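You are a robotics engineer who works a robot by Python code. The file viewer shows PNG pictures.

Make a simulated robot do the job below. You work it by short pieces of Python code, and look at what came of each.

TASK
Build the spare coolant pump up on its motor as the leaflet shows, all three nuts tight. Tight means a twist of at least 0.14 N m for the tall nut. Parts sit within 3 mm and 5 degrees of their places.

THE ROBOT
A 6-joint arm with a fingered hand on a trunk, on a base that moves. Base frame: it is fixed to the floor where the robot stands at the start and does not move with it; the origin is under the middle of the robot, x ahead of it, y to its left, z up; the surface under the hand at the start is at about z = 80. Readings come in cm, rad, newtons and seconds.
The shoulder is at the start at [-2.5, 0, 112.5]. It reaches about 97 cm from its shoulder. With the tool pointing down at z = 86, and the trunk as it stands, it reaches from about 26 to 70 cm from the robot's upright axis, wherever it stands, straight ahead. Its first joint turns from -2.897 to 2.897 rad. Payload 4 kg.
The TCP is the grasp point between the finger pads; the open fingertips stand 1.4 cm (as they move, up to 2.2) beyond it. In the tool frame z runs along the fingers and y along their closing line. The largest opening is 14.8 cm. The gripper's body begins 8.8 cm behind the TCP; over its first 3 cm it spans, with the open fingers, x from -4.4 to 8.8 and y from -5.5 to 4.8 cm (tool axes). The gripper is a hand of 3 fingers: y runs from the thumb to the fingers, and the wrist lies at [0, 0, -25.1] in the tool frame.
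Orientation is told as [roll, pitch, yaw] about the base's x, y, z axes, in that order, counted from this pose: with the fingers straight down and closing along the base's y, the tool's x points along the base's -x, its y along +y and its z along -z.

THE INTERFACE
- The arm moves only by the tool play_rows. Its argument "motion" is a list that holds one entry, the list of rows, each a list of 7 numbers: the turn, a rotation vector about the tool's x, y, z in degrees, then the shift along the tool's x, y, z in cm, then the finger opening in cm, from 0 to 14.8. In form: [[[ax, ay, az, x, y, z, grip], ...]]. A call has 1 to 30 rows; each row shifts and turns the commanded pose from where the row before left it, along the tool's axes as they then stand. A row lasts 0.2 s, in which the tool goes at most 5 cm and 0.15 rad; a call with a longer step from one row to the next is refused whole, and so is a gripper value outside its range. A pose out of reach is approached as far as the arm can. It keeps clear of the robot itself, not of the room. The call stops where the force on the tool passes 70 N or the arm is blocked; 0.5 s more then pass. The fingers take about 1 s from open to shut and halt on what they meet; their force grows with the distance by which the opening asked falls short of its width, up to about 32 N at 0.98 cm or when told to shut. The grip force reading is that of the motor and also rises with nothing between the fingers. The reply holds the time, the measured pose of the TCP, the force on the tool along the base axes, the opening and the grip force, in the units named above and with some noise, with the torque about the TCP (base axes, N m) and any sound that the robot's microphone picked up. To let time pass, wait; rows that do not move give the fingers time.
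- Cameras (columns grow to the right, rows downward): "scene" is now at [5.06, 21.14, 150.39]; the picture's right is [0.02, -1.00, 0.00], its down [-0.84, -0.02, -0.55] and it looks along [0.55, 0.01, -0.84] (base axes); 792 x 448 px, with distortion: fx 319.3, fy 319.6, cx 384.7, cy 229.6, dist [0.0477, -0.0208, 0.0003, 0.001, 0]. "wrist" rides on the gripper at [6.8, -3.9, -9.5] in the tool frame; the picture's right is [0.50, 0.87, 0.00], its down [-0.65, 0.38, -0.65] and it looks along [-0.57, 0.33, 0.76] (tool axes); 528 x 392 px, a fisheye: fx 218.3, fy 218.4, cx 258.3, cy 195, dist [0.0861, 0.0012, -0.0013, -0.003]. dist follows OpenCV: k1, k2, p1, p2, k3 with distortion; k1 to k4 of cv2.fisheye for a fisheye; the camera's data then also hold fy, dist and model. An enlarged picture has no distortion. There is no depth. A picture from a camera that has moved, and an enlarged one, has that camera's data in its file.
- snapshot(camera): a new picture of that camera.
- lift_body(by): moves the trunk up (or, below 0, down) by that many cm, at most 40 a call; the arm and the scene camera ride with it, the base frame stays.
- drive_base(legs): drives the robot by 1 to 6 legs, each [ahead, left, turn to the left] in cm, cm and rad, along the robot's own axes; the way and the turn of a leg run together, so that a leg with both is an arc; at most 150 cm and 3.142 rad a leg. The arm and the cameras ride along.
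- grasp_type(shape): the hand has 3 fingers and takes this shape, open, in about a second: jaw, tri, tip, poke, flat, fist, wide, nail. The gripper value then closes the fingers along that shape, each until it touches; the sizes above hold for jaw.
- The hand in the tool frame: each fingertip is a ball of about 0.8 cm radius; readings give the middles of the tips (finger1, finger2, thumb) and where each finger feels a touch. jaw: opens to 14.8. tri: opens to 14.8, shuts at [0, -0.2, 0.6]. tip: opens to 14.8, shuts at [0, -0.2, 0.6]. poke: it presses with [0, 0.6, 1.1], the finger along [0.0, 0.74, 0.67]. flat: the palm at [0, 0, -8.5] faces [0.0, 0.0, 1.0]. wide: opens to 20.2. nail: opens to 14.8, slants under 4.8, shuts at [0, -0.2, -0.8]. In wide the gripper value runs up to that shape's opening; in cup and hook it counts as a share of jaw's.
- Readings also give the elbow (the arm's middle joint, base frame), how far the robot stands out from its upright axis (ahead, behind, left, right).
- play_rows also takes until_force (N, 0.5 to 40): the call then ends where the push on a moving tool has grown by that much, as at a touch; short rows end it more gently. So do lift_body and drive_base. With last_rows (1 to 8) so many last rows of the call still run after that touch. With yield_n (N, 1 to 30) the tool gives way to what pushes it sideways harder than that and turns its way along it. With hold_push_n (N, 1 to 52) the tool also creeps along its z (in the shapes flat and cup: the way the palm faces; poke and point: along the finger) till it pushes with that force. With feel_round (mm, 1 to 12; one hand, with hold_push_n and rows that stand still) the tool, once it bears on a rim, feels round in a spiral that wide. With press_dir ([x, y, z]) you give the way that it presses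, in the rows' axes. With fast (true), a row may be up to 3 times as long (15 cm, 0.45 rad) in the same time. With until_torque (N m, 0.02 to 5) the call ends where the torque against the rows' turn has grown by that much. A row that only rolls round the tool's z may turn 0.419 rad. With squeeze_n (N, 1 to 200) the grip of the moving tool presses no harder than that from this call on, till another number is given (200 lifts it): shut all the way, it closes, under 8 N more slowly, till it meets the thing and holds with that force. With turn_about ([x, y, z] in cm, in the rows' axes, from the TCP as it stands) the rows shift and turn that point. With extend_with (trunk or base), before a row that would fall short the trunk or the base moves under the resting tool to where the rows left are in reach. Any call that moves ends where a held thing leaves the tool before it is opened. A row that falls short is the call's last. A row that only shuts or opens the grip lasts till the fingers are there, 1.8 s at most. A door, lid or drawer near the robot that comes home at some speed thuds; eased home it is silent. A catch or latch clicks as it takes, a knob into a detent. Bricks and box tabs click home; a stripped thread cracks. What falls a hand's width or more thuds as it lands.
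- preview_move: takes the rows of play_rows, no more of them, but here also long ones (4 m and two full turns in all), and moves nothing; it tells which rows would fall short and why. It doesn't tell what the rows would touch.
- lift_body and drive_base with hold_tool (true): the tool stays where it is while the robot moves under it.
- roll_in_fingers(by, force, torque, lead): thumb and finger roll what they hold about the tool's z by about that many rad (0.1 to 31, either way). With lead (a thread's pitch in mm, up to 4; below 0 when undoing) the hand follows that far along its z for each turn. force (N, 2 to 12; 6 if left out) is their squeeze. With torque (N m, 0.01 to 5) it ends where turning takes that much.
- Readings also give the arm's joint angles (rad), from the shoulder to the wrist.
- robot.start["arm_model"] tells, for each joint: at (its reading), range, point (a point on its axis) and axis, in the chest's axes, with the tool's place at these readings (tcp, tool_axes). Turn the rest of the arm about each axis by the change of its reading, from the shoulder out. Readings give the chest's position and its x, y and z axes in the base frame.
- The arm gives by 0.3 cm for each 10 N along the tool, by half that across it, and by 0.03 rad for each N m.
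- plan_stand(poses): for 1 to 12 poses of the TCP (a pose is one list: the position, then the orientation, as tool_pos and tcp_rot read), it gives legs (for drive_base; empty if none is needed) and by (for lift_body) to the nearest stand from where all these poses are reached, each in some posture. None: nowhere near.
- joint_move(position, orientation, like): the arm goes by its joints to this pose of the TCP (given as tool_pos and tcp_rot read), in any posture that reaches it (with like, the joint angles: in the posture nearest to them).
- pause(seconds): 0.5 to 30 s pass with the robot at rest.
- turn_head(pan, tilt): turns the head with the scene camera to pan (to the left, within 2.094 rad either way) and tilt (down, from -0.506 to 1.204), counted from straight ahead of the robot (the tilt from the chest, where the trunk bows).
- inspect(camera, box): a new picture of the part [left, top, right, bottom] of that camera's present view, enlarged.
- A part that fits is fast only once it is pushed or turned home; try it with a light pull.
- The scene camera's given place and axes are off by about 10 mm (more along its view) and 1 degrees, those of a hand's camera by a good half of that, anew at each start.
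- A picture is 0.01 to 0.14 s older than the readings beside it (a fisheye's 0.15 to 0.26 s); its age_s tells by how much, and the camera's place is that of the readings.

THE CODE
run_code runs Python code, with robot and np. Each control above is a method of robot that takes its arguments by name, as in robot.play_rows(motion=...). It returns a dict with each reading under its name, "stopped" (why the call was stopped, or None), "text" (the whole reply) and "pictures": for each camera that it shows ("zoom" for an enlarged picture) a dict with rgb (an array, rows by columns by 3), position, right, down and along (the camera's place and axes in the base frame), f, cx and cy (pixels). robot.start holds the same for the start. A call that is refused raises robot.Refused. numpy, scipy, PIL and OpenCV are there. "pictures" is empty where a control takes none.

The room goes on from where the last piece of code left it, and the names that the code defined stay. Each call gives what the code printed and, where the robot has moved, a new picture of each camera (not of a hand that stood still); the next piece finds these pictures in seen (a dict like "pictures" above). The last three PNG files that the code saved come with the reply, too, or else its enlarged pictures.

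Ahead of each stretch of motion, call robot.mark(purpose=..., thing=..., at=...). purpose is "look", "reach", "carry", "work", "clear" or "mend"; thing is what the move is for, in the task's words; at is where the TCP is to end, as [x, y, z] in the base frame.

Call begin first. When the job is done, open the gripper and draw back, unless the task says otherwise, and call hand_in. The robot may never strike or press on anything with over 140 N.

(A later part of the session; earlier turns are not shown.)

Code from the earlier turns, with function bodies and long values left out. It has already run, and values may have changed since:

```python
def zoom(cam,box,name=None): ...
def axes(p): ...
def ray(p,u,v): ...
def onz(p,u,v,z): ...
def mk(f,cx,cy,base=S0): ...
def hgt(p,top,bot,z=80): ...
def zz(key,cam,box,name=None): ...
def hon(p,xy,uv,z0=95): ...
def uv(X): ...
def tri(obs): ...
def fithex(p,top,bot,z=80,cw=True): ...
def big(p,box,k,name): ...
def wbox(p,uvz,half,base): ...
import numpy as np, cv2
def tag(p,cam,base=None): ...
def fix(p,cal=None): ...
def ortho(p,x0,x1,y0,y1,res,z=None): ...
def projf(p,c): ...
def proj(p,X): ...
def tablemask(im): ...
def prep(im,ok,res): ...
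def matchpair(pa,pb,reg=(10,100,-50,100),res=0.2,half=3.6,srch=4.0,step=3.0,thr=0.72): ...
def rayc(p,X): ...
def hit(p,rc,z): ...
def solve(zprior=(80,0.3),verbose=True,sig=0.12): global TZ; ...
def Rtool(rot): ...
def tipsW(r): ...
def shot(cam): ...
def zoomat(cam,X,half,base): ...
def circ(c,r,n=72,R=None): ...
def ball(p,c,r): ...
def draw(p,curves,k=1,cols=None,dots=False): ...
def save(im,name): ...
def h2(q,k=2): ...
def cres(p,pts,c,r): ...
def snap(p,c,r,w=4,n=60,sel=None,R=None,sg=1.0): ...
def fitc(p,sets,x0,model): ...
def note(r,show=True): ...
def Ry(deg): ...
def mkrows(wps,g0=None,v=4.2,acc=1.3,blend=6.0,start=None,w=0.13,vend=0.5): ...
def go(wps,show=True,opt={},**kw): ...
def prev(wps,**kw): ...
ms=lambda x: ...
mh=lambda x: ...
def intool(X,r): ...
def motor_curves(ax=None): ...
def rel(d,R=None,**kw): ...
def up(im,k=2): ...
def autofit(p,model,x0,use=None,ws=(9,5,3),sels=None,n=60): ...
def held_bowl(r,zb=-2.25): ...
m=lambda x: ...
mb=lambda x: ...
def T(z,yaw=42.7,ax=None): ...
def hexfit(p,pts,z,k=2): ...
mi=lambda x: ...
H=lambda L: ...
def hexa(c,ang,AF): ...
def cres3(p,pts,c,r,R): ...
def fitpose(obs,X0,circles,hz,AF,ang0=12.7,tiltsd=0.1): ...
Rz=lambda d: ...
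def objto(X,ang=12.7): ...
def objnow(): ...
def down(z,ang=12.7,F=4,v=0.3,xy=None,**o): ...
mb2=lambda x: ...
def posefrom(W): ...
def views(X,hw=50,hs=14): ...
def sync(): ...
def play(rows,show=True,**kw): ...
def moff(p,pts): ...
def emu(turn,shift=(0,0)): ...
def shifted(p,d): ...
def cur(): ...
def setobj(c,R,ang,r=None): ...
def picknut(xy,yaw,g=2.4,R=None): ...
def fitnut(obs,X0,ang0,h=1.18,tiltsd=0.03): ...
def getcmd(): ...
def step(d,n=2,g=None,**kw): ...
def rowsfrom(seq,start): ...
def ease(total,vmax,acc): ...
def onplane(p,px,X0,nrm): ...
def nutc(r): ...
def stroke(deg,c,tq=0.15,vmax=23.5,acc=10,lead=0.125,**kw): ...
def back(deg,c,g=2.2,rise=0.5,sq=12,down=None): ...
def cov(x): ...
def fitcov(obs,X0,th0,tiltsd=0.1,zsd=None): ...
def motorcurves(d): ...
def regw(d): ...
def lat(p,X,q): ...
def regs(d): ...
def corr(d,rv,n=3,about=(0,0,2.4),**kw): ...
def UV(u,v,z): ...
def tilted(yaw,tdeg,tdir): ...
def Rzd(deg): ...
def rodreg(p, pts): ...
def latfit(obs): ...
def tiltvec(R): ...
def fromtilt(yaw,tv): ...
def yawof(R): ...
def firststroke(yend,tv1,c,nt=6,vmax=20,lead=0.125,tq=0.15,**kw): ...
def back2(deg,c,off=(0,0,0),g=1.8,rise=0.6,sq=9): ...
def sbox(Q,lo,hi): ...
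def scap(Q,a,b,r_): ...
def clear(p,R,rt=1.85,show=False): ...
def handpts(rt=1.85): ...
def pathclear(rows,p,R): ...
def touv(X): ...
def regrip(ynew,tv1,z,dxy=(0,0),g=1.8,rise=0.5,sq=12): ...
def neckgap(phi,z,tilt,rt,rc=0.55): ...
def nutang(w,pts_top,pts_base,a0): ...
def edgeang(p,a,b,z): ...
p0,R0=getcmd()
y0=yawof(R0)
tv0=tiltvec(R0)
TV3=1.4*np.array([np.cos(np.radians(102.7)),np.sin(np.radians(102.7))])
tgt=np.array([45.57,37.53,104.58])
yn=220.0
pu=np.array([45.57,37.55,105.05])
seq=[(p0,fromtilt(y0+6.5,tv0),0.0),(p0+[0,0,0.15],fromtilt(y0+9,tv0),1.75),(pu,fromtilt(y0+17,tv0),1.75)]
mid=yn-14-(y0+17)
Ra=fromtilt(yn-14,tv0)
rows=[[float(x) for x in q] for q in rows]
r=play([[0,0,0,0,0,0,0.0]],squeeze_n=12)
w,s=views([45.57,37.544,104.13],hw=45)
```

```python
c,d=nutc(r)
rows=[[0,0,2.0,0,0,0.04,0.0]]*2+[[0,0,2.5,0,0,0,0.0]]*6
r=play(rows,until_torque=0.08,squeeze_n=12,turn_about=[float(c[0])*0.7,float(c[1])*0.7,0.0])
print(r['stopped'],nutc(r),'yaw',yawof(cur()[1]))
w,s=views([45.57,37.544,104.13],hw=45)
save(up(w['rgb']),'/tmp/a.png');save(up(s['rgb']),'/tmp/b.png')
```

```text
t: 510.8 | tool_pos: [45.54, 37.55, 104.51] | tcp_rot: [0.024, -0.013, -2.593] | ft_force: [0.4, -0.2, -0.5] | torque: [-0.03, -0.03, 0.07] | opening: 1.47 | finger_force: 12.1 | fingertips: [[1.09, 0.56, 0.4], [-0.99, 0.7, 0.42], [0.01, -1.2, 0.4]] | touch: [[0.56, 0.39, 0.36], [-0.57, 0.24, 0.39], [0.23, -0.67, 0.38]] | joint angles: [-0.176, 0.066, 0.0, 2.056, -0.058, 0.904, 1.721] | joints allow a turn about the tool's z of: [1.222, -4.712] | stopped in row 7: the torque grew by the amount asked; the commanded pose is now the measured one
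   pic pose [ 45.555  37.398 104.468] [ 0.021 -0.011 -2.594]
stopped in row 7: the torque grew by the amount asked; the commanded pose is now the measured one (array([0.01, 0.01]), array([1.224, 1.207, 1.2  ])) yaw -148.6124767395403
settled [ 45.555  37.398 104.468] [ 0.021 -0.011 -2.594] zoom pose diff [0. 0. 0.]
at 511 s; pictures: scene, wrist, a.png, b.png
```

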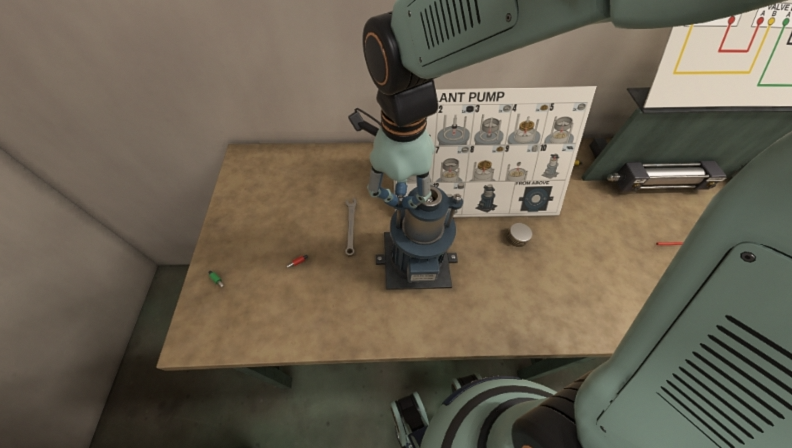

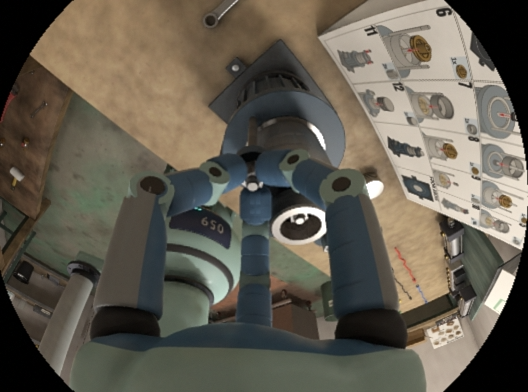

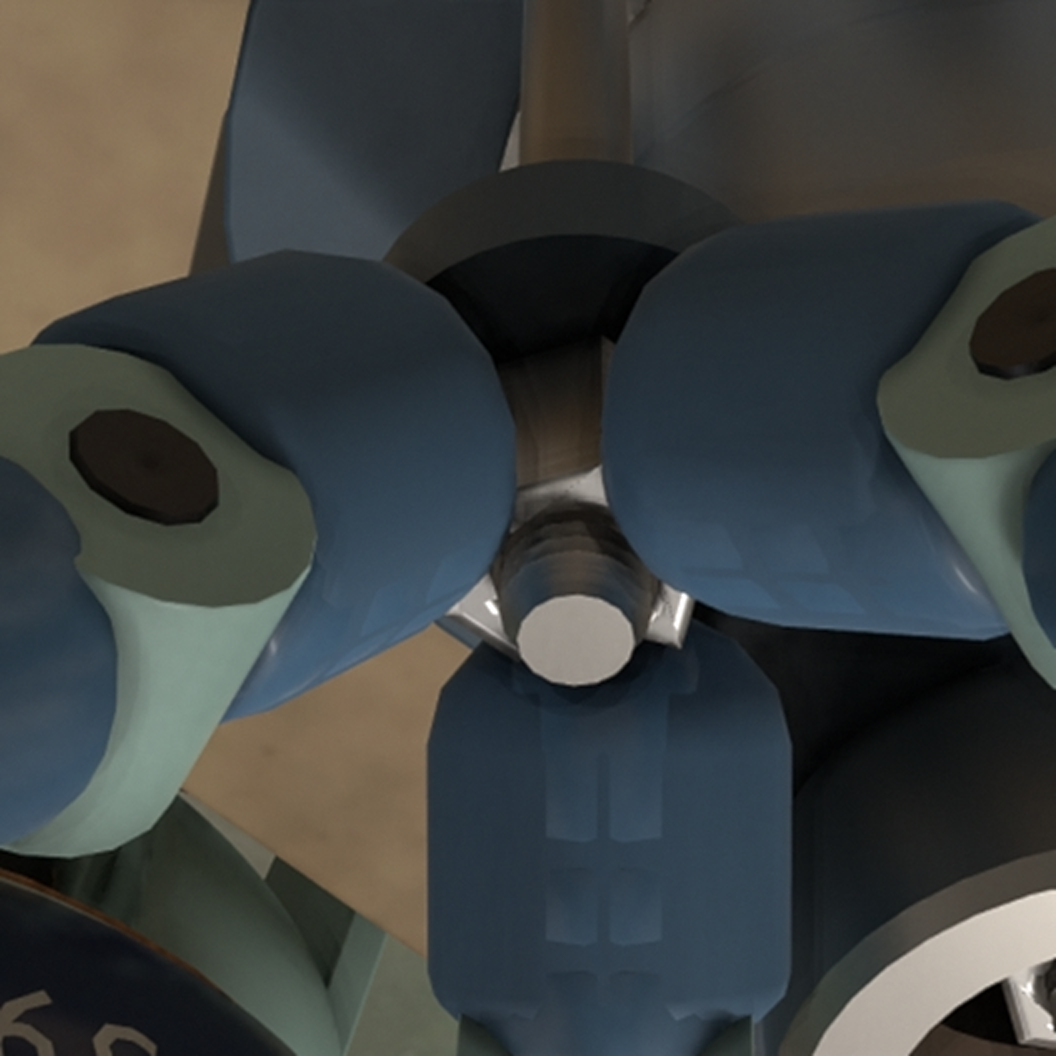

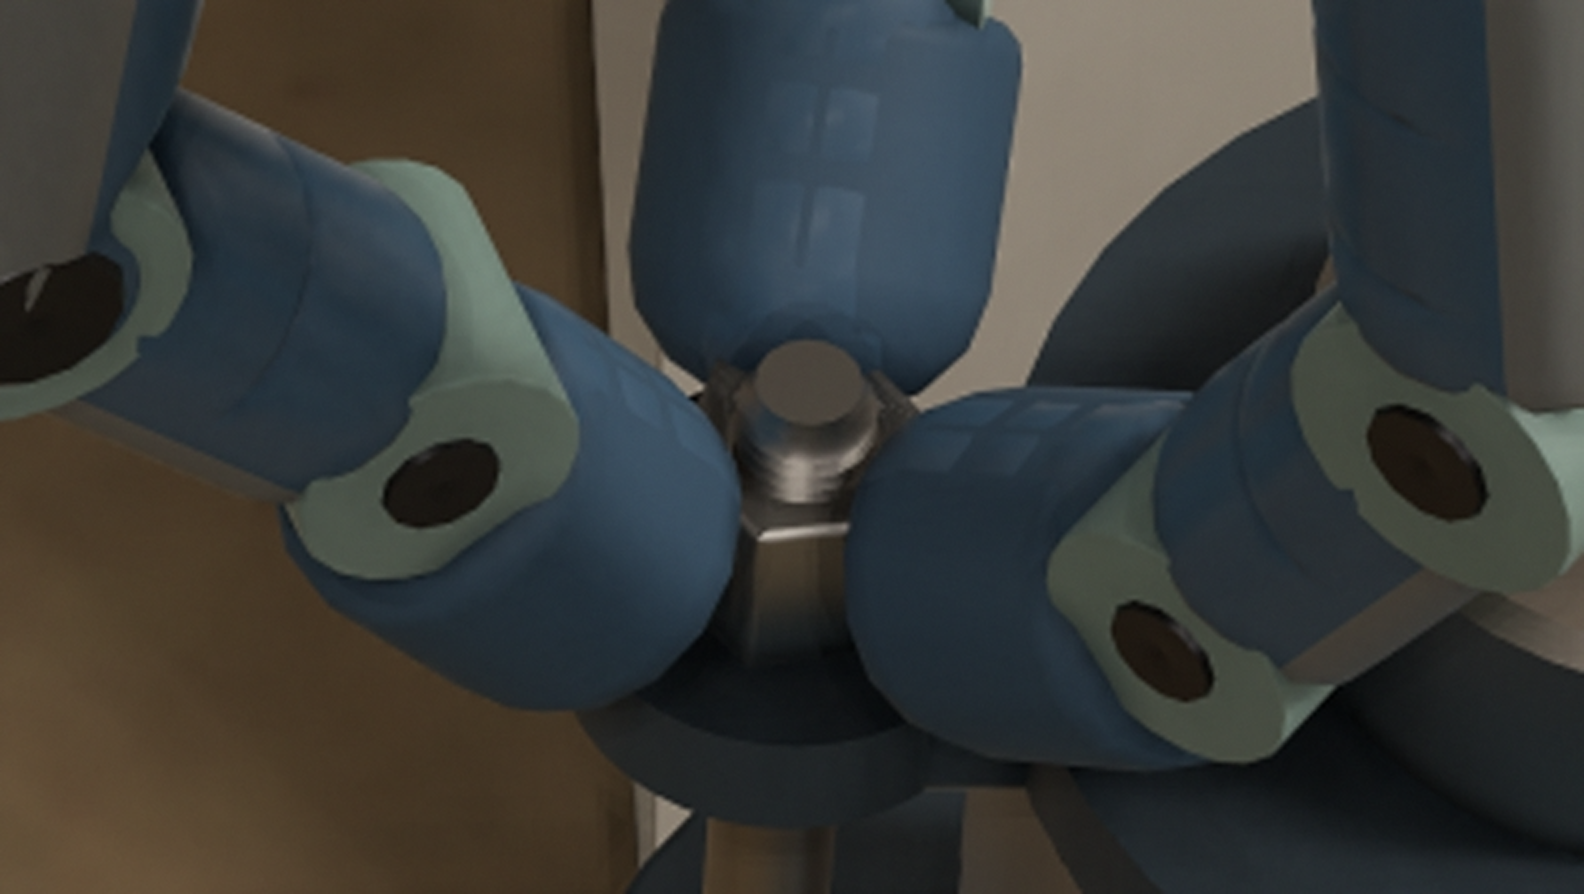

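```python
p0,R0=getcmd()
r=play([[0,0,-3,0,0,0,0.0],[0,0,-6,0,0,0,0.0],[0,0,-5,0,0,0,0.0]],squeeze_n=4)
print(r['stopped'],nutc(r),'yaw',yawof(cur()[1]))
w,s=views([45.57,37.544,104.13],hw=45)
save(up(w['rgb']),'/tmp/a.png');save(up(s['rgb']),'/tmp/b.png')
```

```text
cmd [ 45.568  37.512 104.562] [ 0.023 -0.012 -2.593] meas-cmd [-0.013 -0.114 -0.093] rms 0.028
t: 511.9 | tool_pos: [45.61, 37.52, 104.52] | tcp_rot: [0.019, -0.017, -2.344] | ft_force: [1.7, 1.4, 0.6] | torque: [0.0, 0.03, -0.02] | opening: 1.56 | finger_force: 4.0 | fingertips: [[1.01, 0.8, 0.41], [-1.28, 0.57, 0.48], [0.07, -1.41, 0.46]] | touch: [[0.37, 0.51, 0.35], [-0.71, 0.07, 0.4], [0.04, -0.76, 0.53]] | joint angles: [-0.175, 0.065, 0.0, 2.056, -0.058, 0.904, 1.47] | joints allow a turn about the tool's z of: [1.396, -4.363]
   pic pose [ 45.549  37.359 104.536] [ 0.019 -0.015 -2.345]
None (array([-0.069, -0.051]), array([1.275, 1.393, 1.41 ])) yaw -134.37611804683607
settled [ 45.549  37.359 104.536] [ 0.019 -0.015 -2.345] zoom pose diff [0. 0. 0.]
at 512 s; pictures: scene, wrist, a.png, b.png
```

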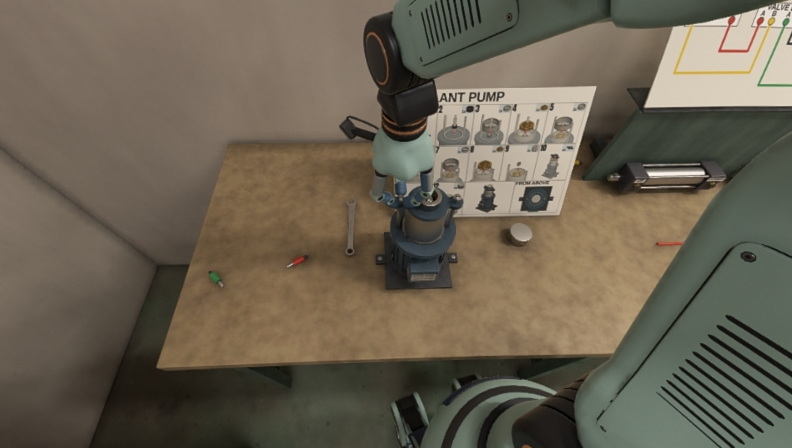

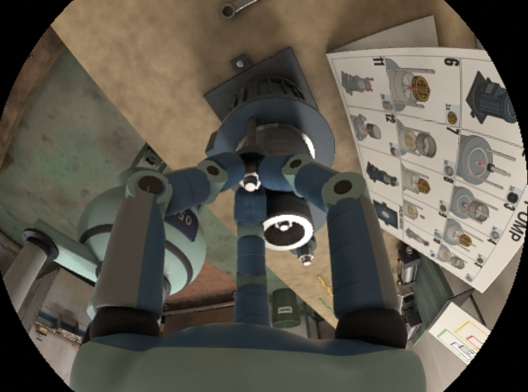

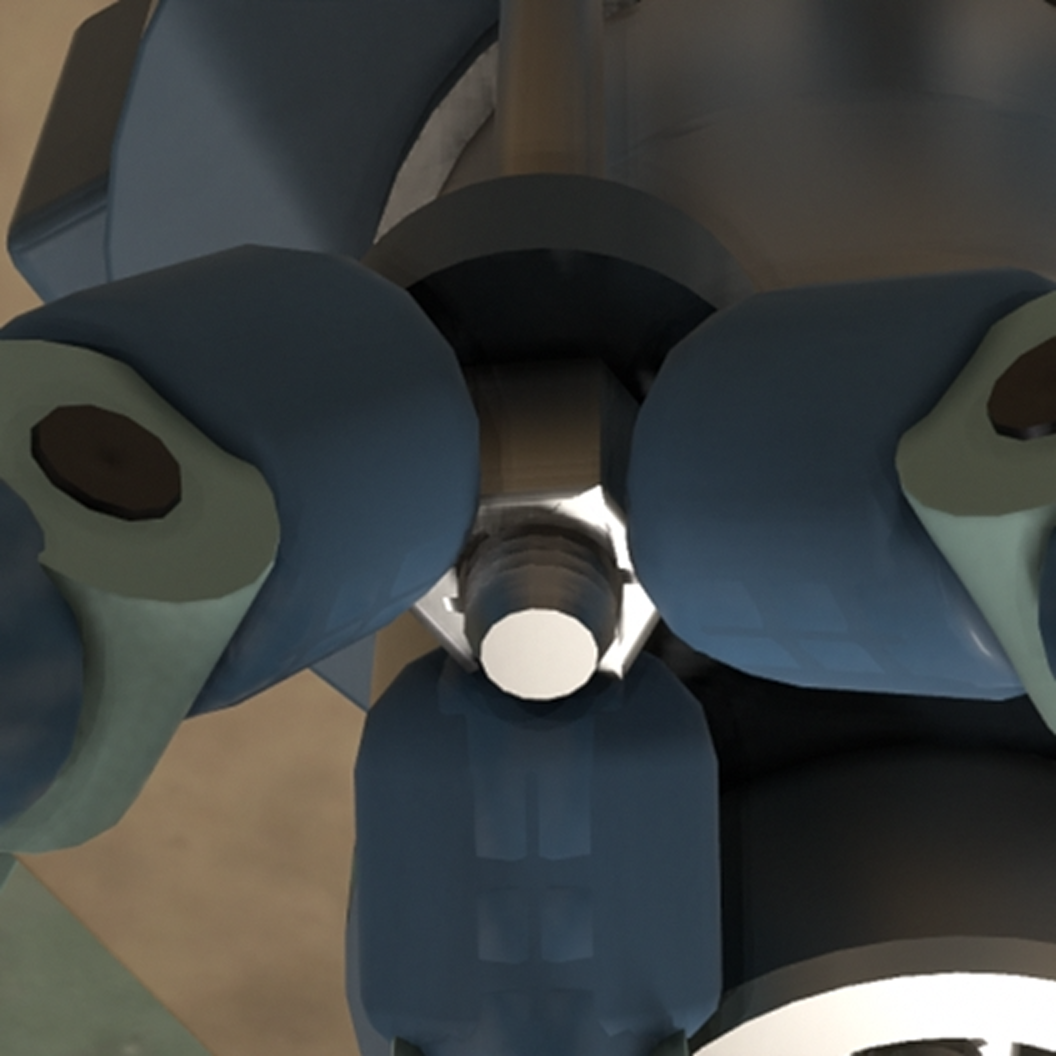

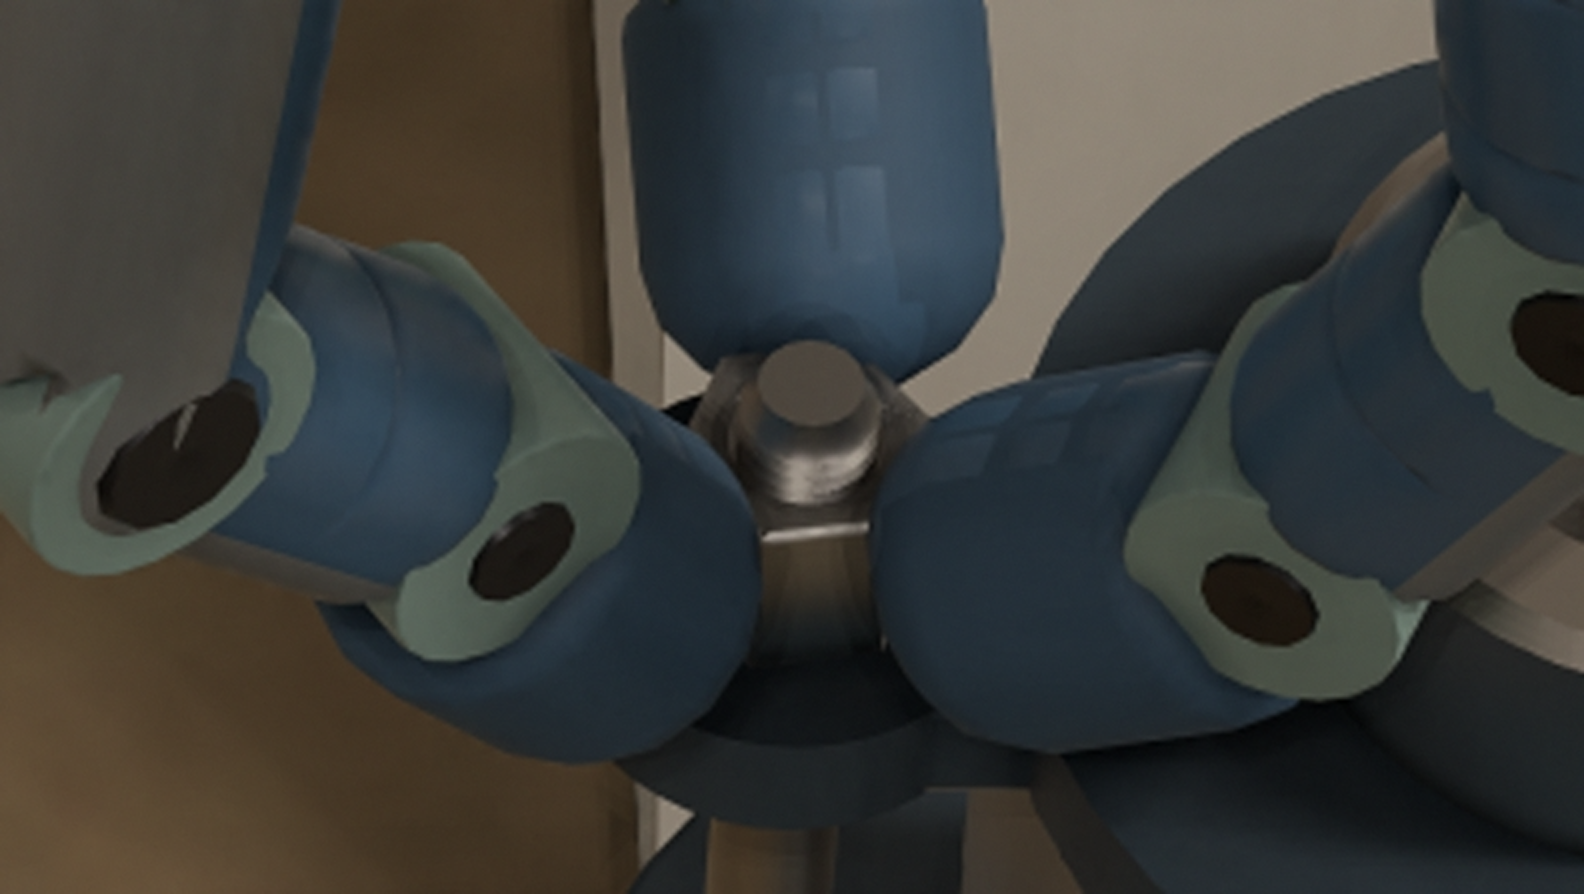

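```python
r=play([[0,0,0.5,0,0,0.08,0.0],[0,0,0.5,0,0,0.08,0.0]],squeeze_n=4)
r=play([[0,0,0,0,0,0,0.0]]*3,squeeze_n=22)
print(r['stopped'],nutc(r),'yaw',yawof(cur()[1]))
w,s=views([45.57,37.544,104.13],hw=45)
save(up(w['rgb']),'/tmp/a.png');save(up(s['rgb']),'/tmp/b.png')
```

```text
t: 512.8 | tool_pos: [45.58, 37.42, 104.44] | tcp_rot: [0.019, -0.016, -2.364] | ft_force: [1.2, 0.6, 2.6] | torque: [0.01, 0.01, -0.02] | opening: 1.5 | finger_force: 4.0 | fingertips: [[1.09, 0.74, 0.46], [-1.28, 0.57, 0.48], [-0.01, -1.26, 0.42]] | touch: [[0.55, 0.42, 0.57], [-0.6, 0.1, 0.53], [0.03, -0.71, 0.48]] | joint angles: [-0.175, 0.068, 0.0, 2.058, -0.056, 0.899, 1.491] | joints allow a turn about the tool's z of: [1.396, -4.363]
   pic pose [ 45.511  37.338 104.342] [ 0.019 -0.014 -2.367]
t: 513.6 | tool_pos: [45.49, 37.47, 104.39] | tcp_rot: [0.019, -0.016, -2.364] | ft_force: [1.4, -1.0, 0.4] | mean force: [0.78, -0.59, 0.86] | torque: [0.0, 0.0, 0.0] | opening: 1.48 | finger_force: 15.1 | fingertips: [[0.83, 0.42, 0.29], [-0.8, 0.36, 0.35], [-0.04, -0.99, 0.31]] | touch: [[0.56, 0.28, 0.37], [-0.46, 0.22, 0.29], [0.05, -0.73, 0.3]] | joint angles: [-0.175, 0.068, 0.0, 2.059, -0.056, 0.895, 1.491] | joints allow a turn about the tool's z of: [1.396, -4.363]
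   pic pose [ 45.589  37.381 104.295] [ 0.019 -0.013 -2.366]
None (array([ 0.032, -0.059]), array([0.929, 0.873, 0.99 ])) yaw -135.5733166332095
settled [ 45.589  37.381 104.295] [ 0.019 -0.013 -2.366] zoom pose diff [0. 0. 0.]
at 514 s; pictures: scene, wrist, a.png, b.png
```

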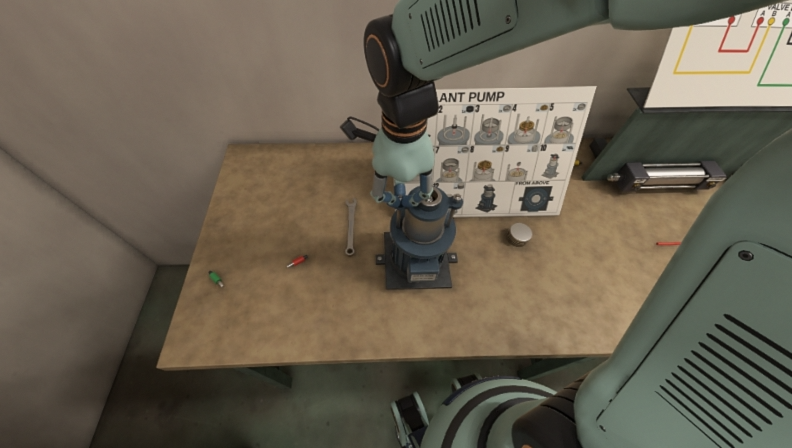

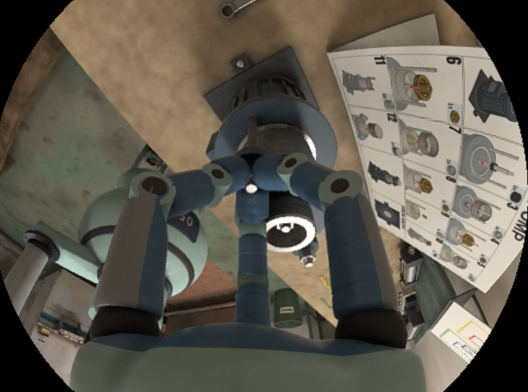

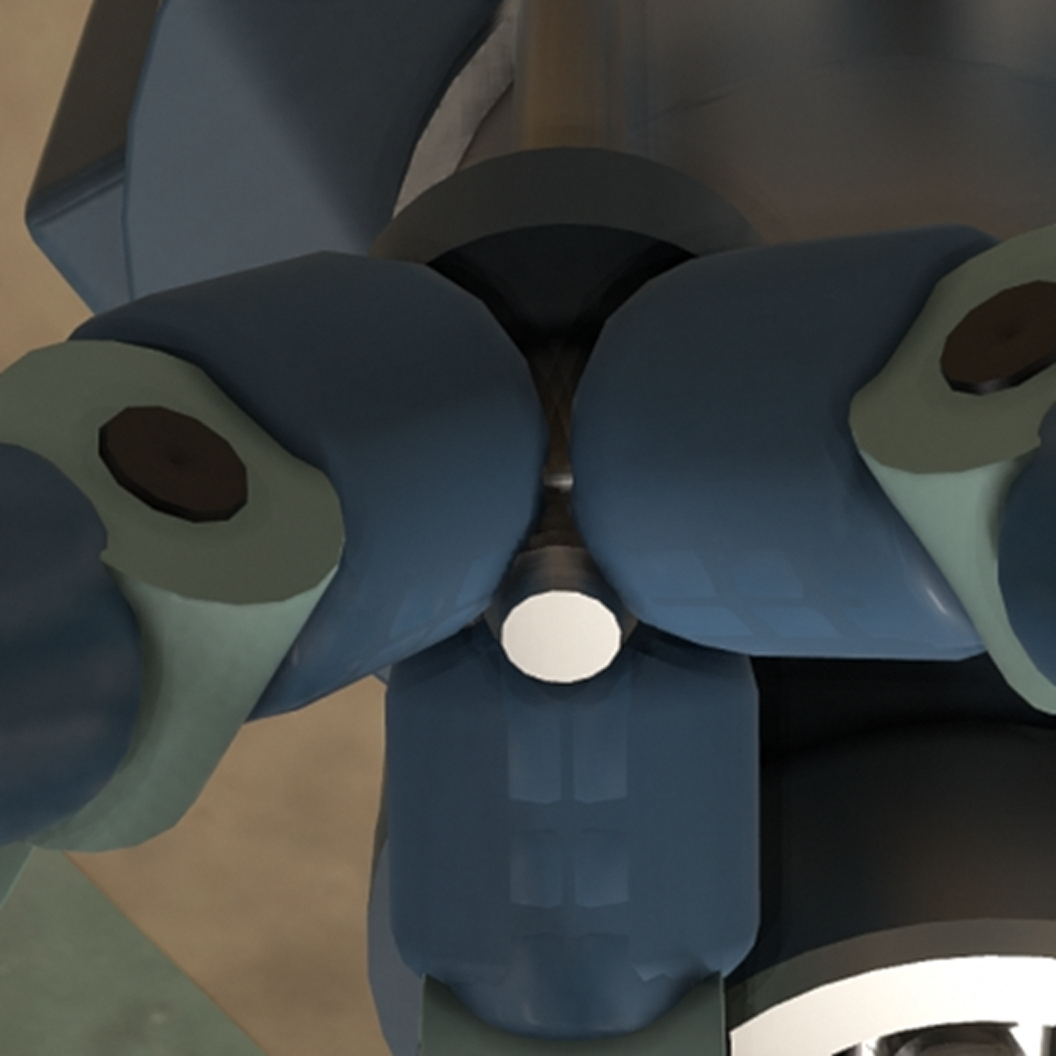

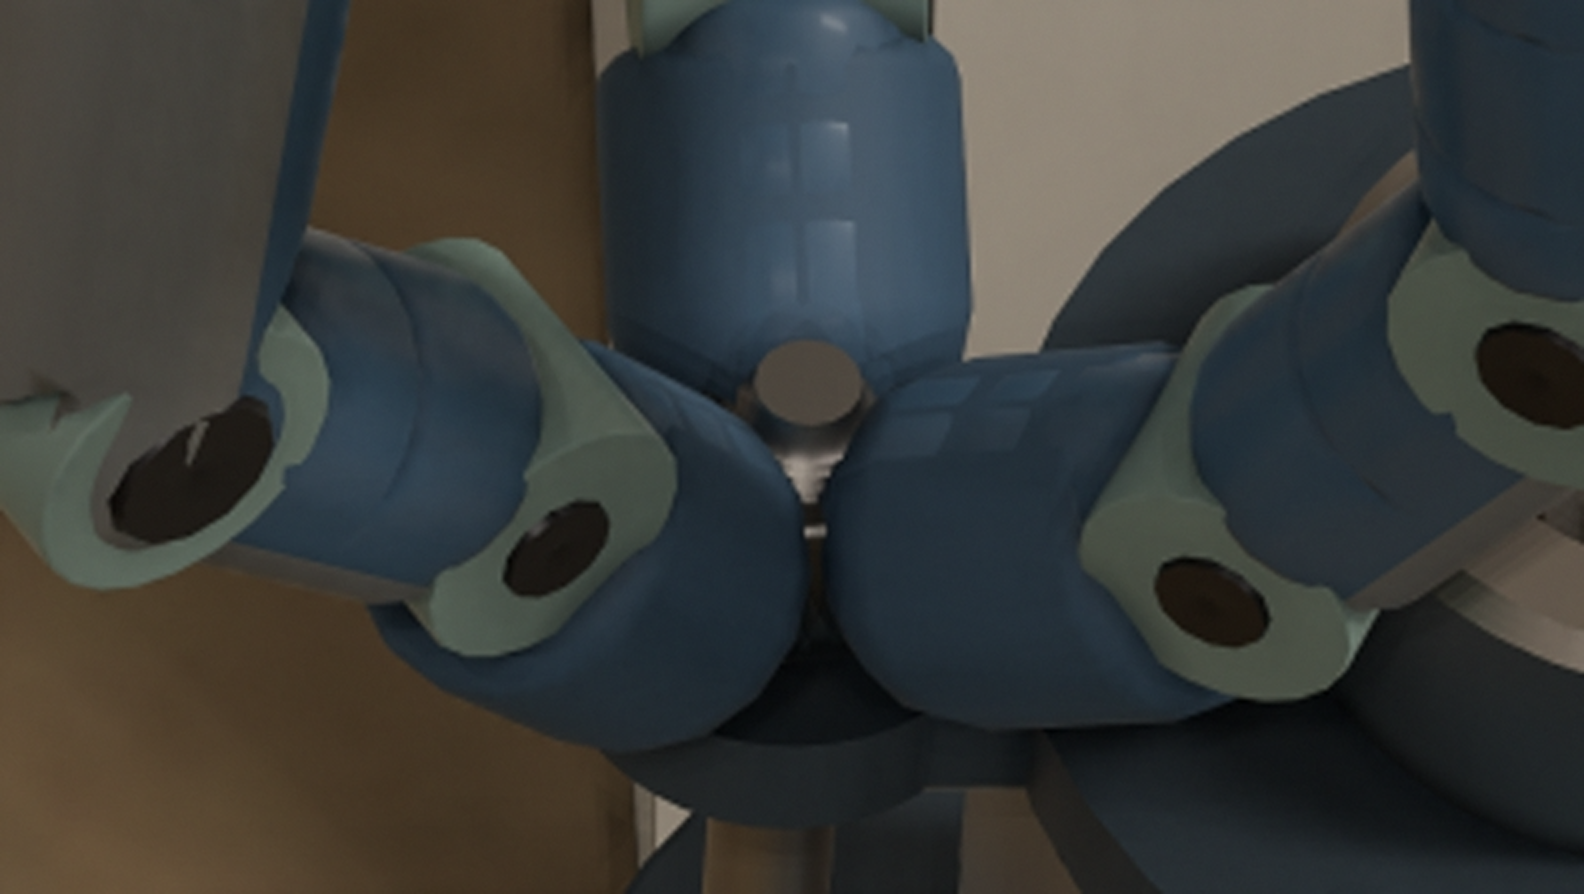

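```python
rows=[[0,0,2.5,0,0,0,0.0]]*12
r=play(rows,until_torque=0.2,squeeze_n=22,turn_about=[0.02,-0.03,0.0])
print(r['stopped'],nutc(r),'yaw',yawof(cur()[1]))
w,s=views([45.57,37.544,104.13],hw=33)
save(up(w['rgb']),'/tmp/a.png');save(up(s['rgb']),'/tmp/b.png')
```

```text
t: 517.7 | tool_pos: [45.46, 37.53, 104.41] | tcp_rot: [0.027, -0.006, -2.889] | ft_force: [0.6, -3.1, 0.9] | torque: [-0.04, -0.05, 0.16] | opening: 1.28 | finger_force: 22.0 | fingertips: [[1.01, 0.45, 0.3], [-0.69, 0.61, 0.42], [-0.04, -0.99, 0.31]] | touch: [[0.8, 0.45, 0.77], [-0.57, 0.28, 0.63], [0.08, -0.72, 0.27]] | joint angles: [-0.18, 0.068, 0.0, 2.058, -0.061, 0.902, 2.021] | joints allow a turn about the tool's z of: [0.873, -4.887]
   pic pose [ 45.472  37.275 104.426] [ 0.028 -0.004 -2.888]
None (array([0.114, 0.007]), array([1.1  , 0.903, 0.99 ])) yaw -165.47697557261256
settled [ 45.472  37.275 104.426] [ 0.028 -0.004 -2.888] zoom pose diff [0. 0. 0.]
at 518 s; pictures: scene, wrist, a.png, b.png
```

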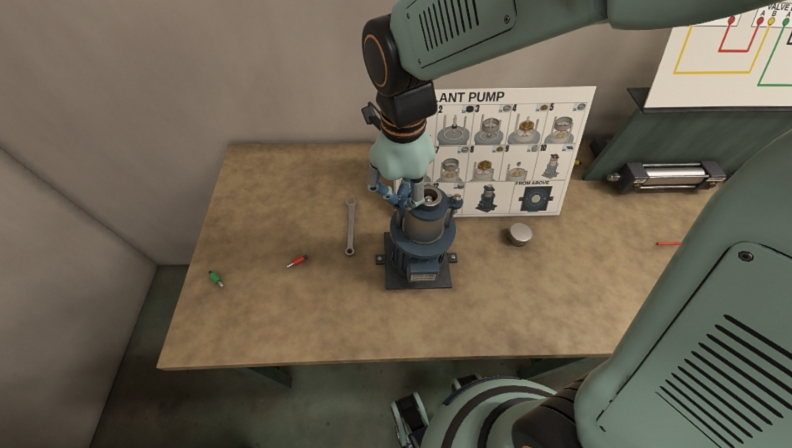

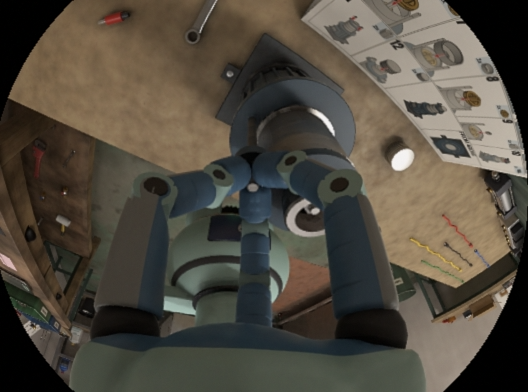

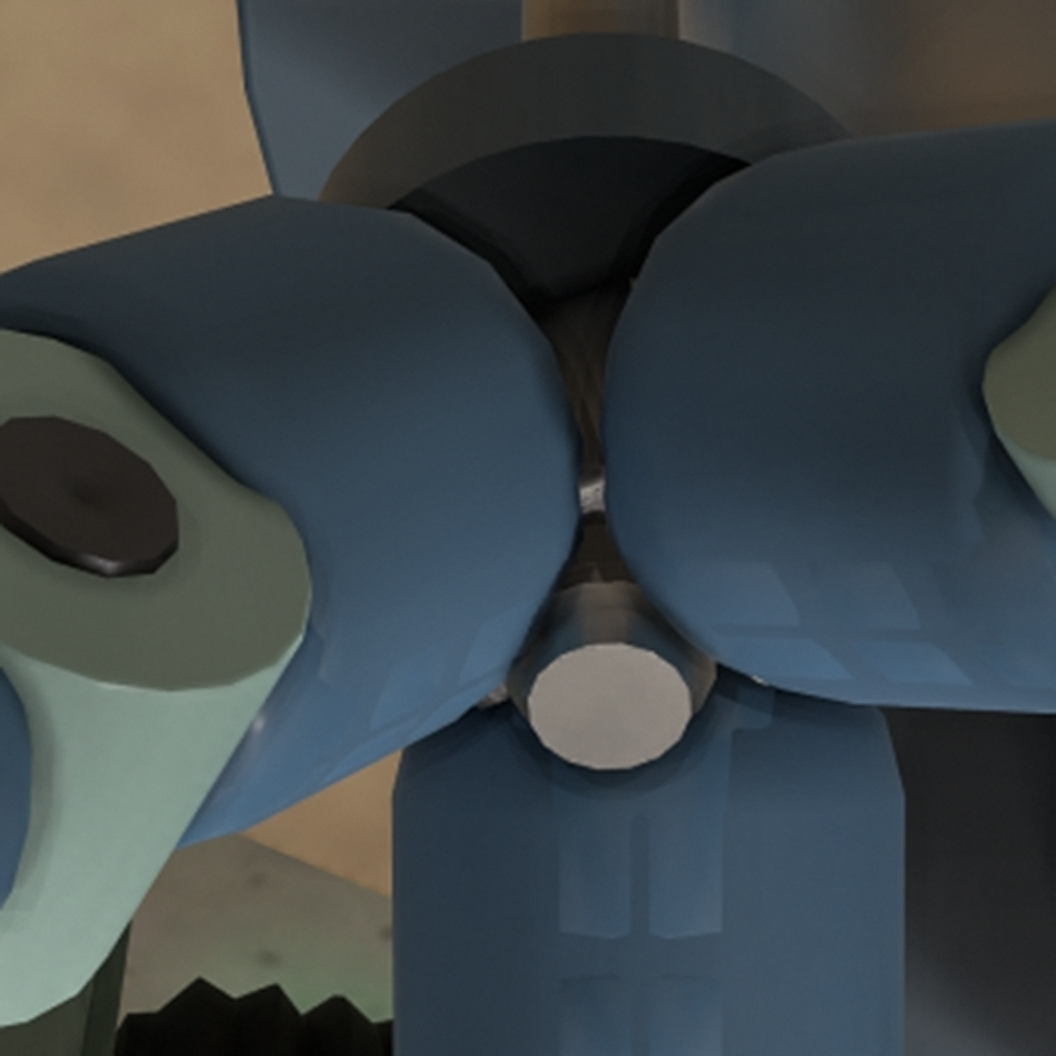

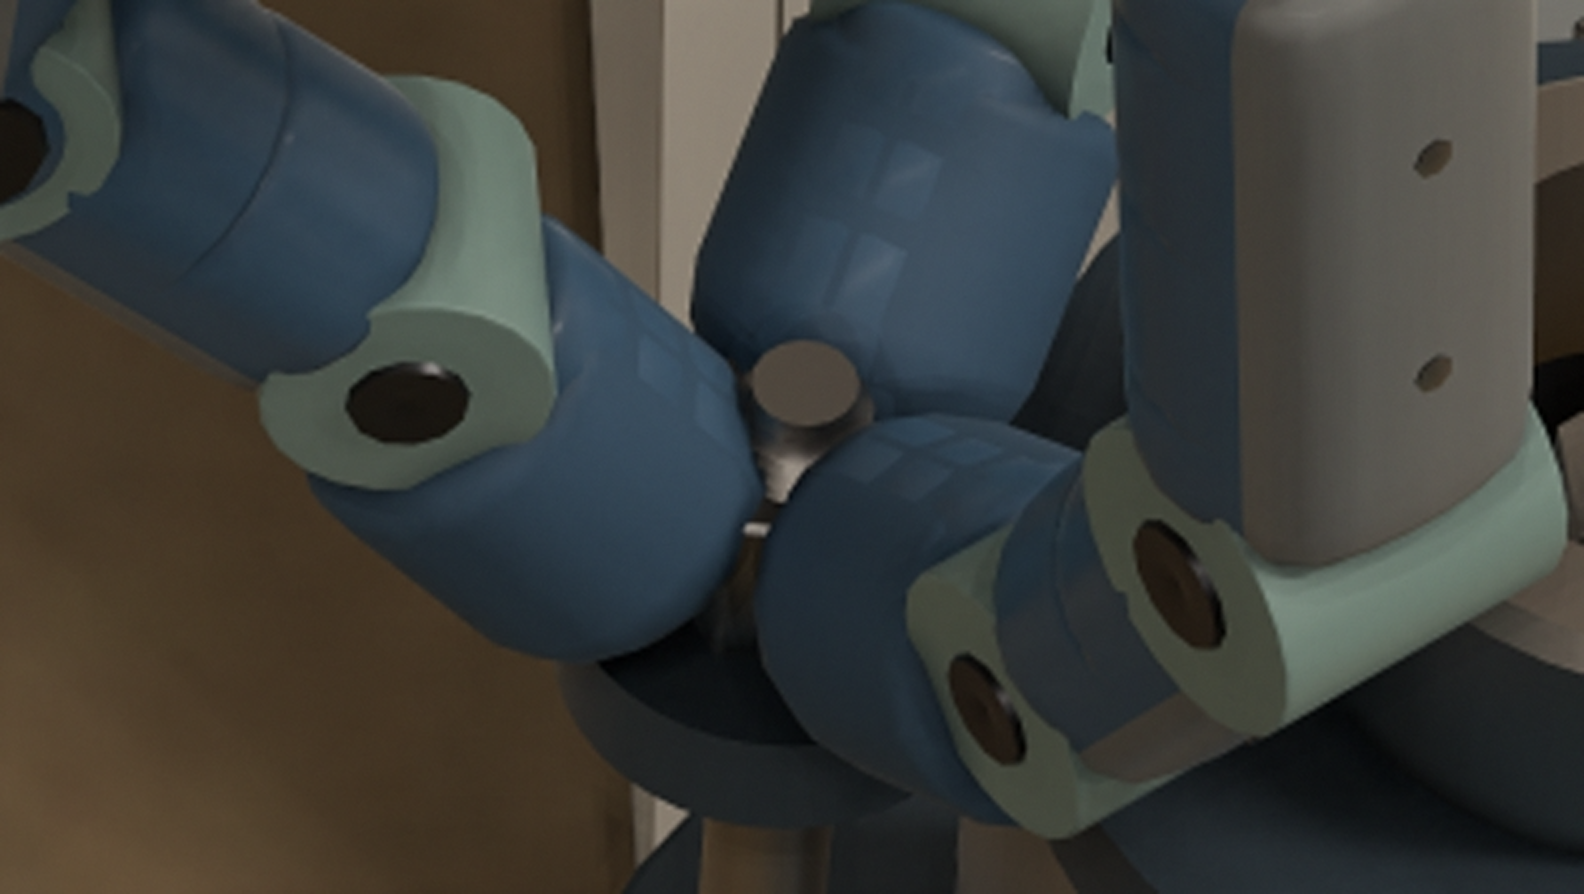

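```python
rows=[[0,0,0,0,0,0,0.0]]+[[0,0,2.5,0,0,0,0.0]]*7
r=play(rows,until_torque=0.08,squeeze_n=27,turn_about=[0.05,0.0,0.0])
print(r['stopped'],nutc(r),'yaw',yawof(cur()[1]))
w,s=views([45.57,37.544,104.13],hw=33)
save(up(w['rgb']),'/tmp/a.png');save(up(s['rgb']),'/tmp/b.png')
```

```text
t: 519.8 | tool_pos: [45.47, 37.54, 104.39] | tcp_rot: [0.025, 0.002, 3.094] | ft_force: [0.7, -0.3, 1.0] | torque: [-0.08, 0.0, 0.22] | opening: 1.36 | finger_force: 27.4 | fingertips: [[0.88, 0.38, 0.31], [-0.68, 0.53, 0.41], [-0.06, -0.88, 0.31]] | touch: [[0.62, 0.36, 0.73], [-0.62, 0.35, 0.66], [0.1, -0.67, 0.34]] | joint angles: [-0.176, 0.068, 0.0, 2.059, -0.056, 0.897, 2.316] | joints allow a turn about the tool's z of: [0.698, -5.236]
   pic pose [ 45.474  37.305 104.511] [0.024 0.004 3.096]
None (array([0.057, 0.015]), array([0.952, 0.854, 0.88 ])) yaw 177.3657242202727
settled [ 45.474  37.305 104.511] [0.024 0.004 3.096] zoom pose diff [0. 0. 0.]
at 520 s; pictures: scene, wrist, a.png, b.png
```

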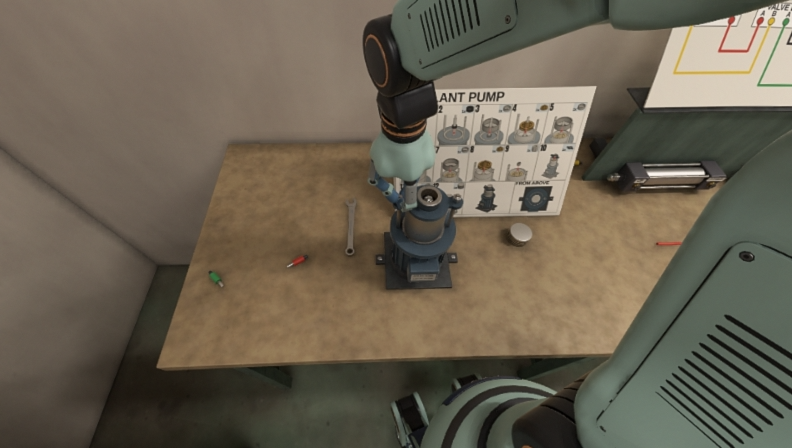

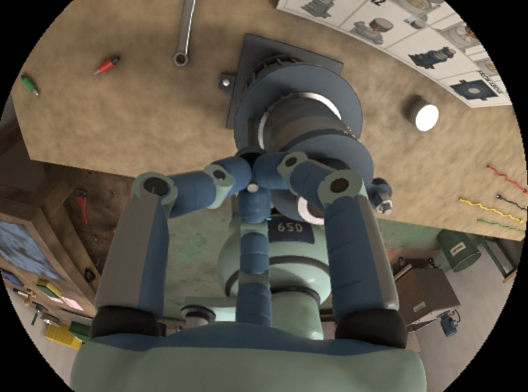

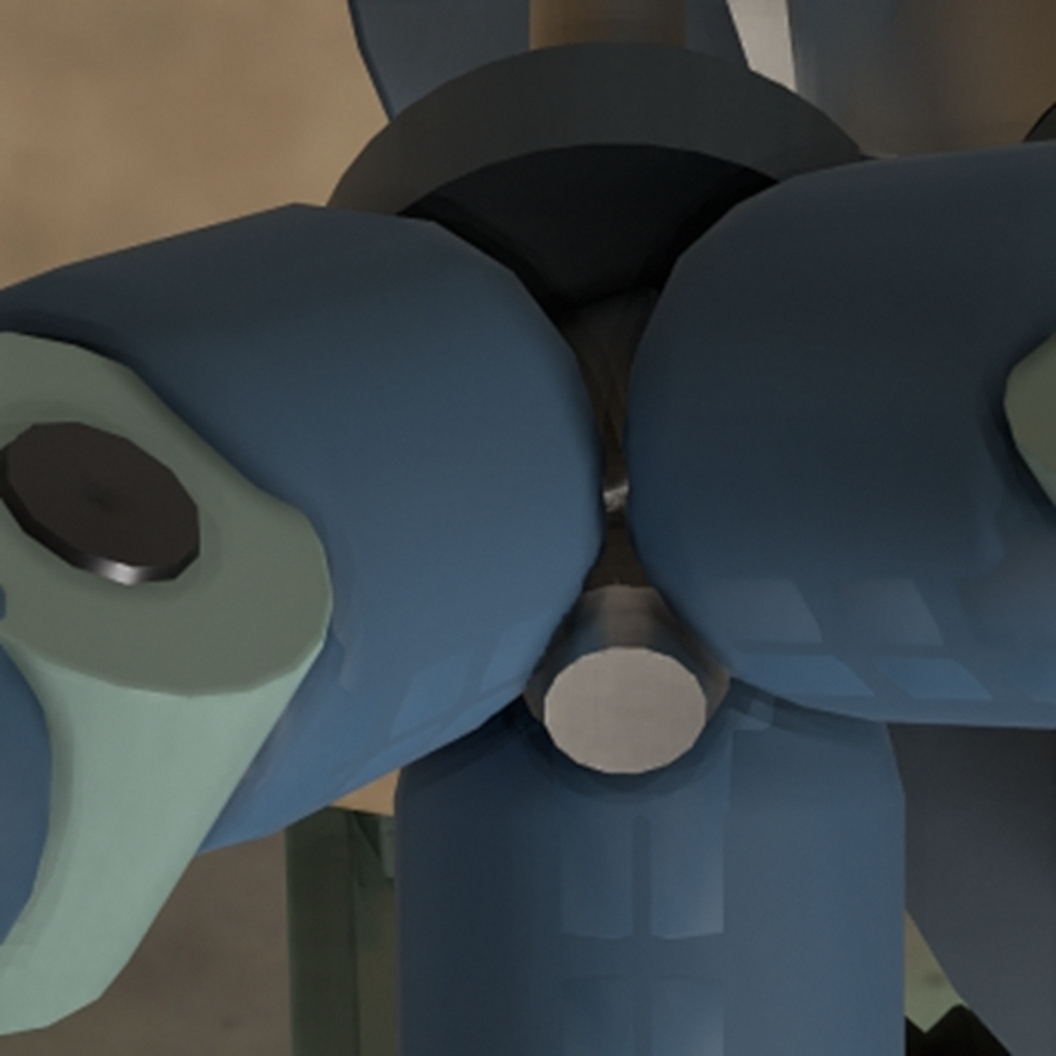

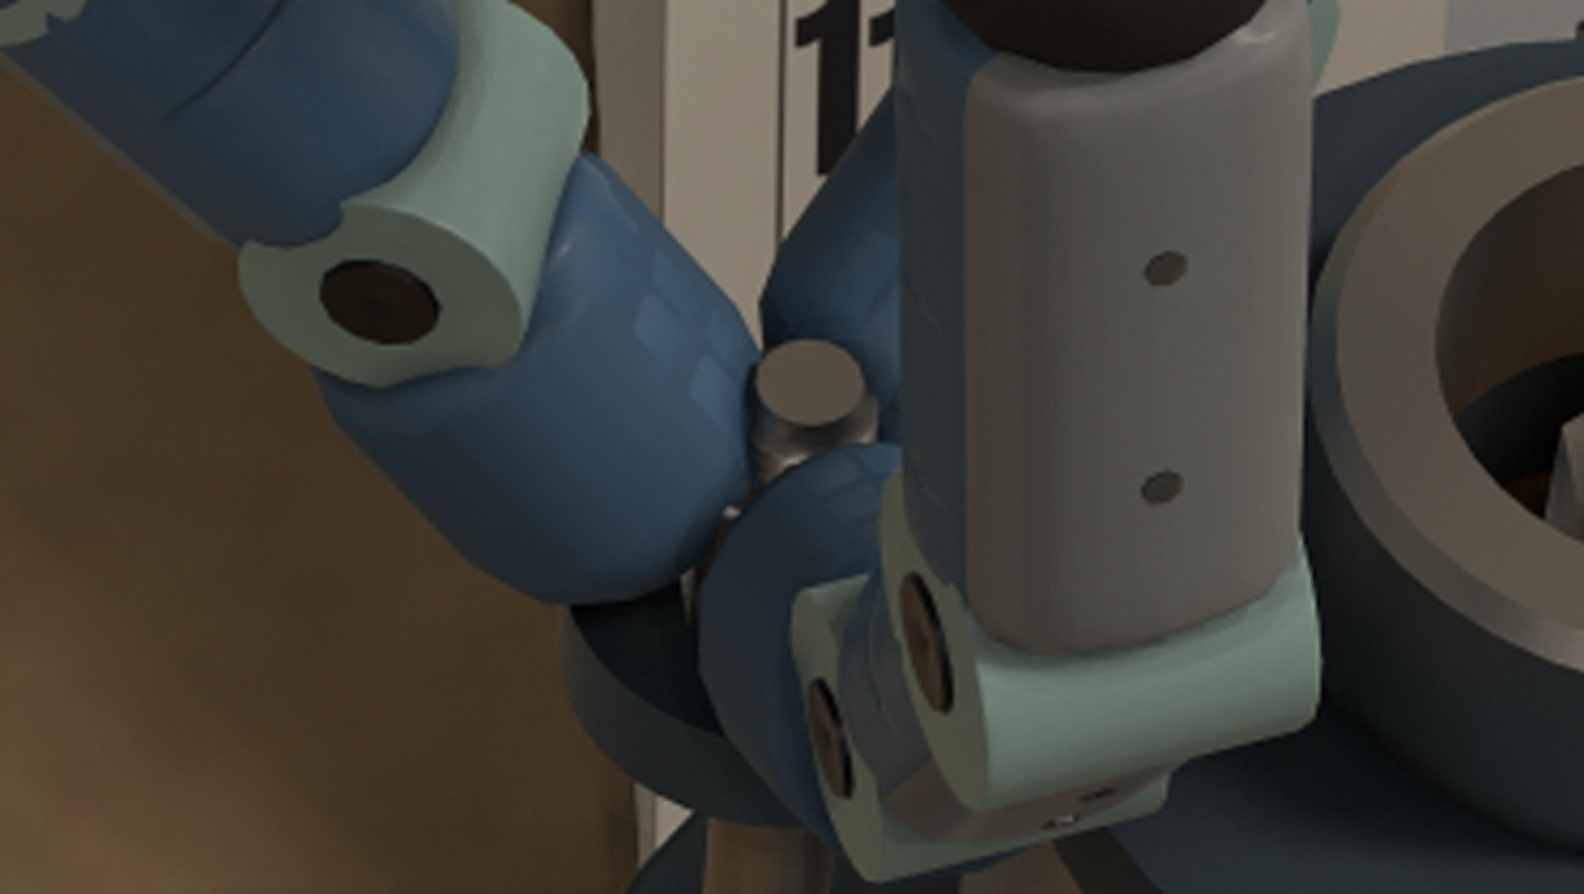

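```python
w,s=views([58,9.2,81.4],hw=33,hs=22)
wS,sS=w,s
save(up(w['rgb']),'/tmp/a.png');save(up(s['rgb']),'/tmp/b.png')
S=shot('scene')
z=zoom('scene',[425,165,565,225]);save(up(z['rgb']),'/tmp/c.png')
```

```text
settled [ 45.474  37.305 104.511] [0.024 0.004 3.096] zoom pose diff [0. 0. 0.]
at 520 s; pictures: a.png, b.png, c.png
```

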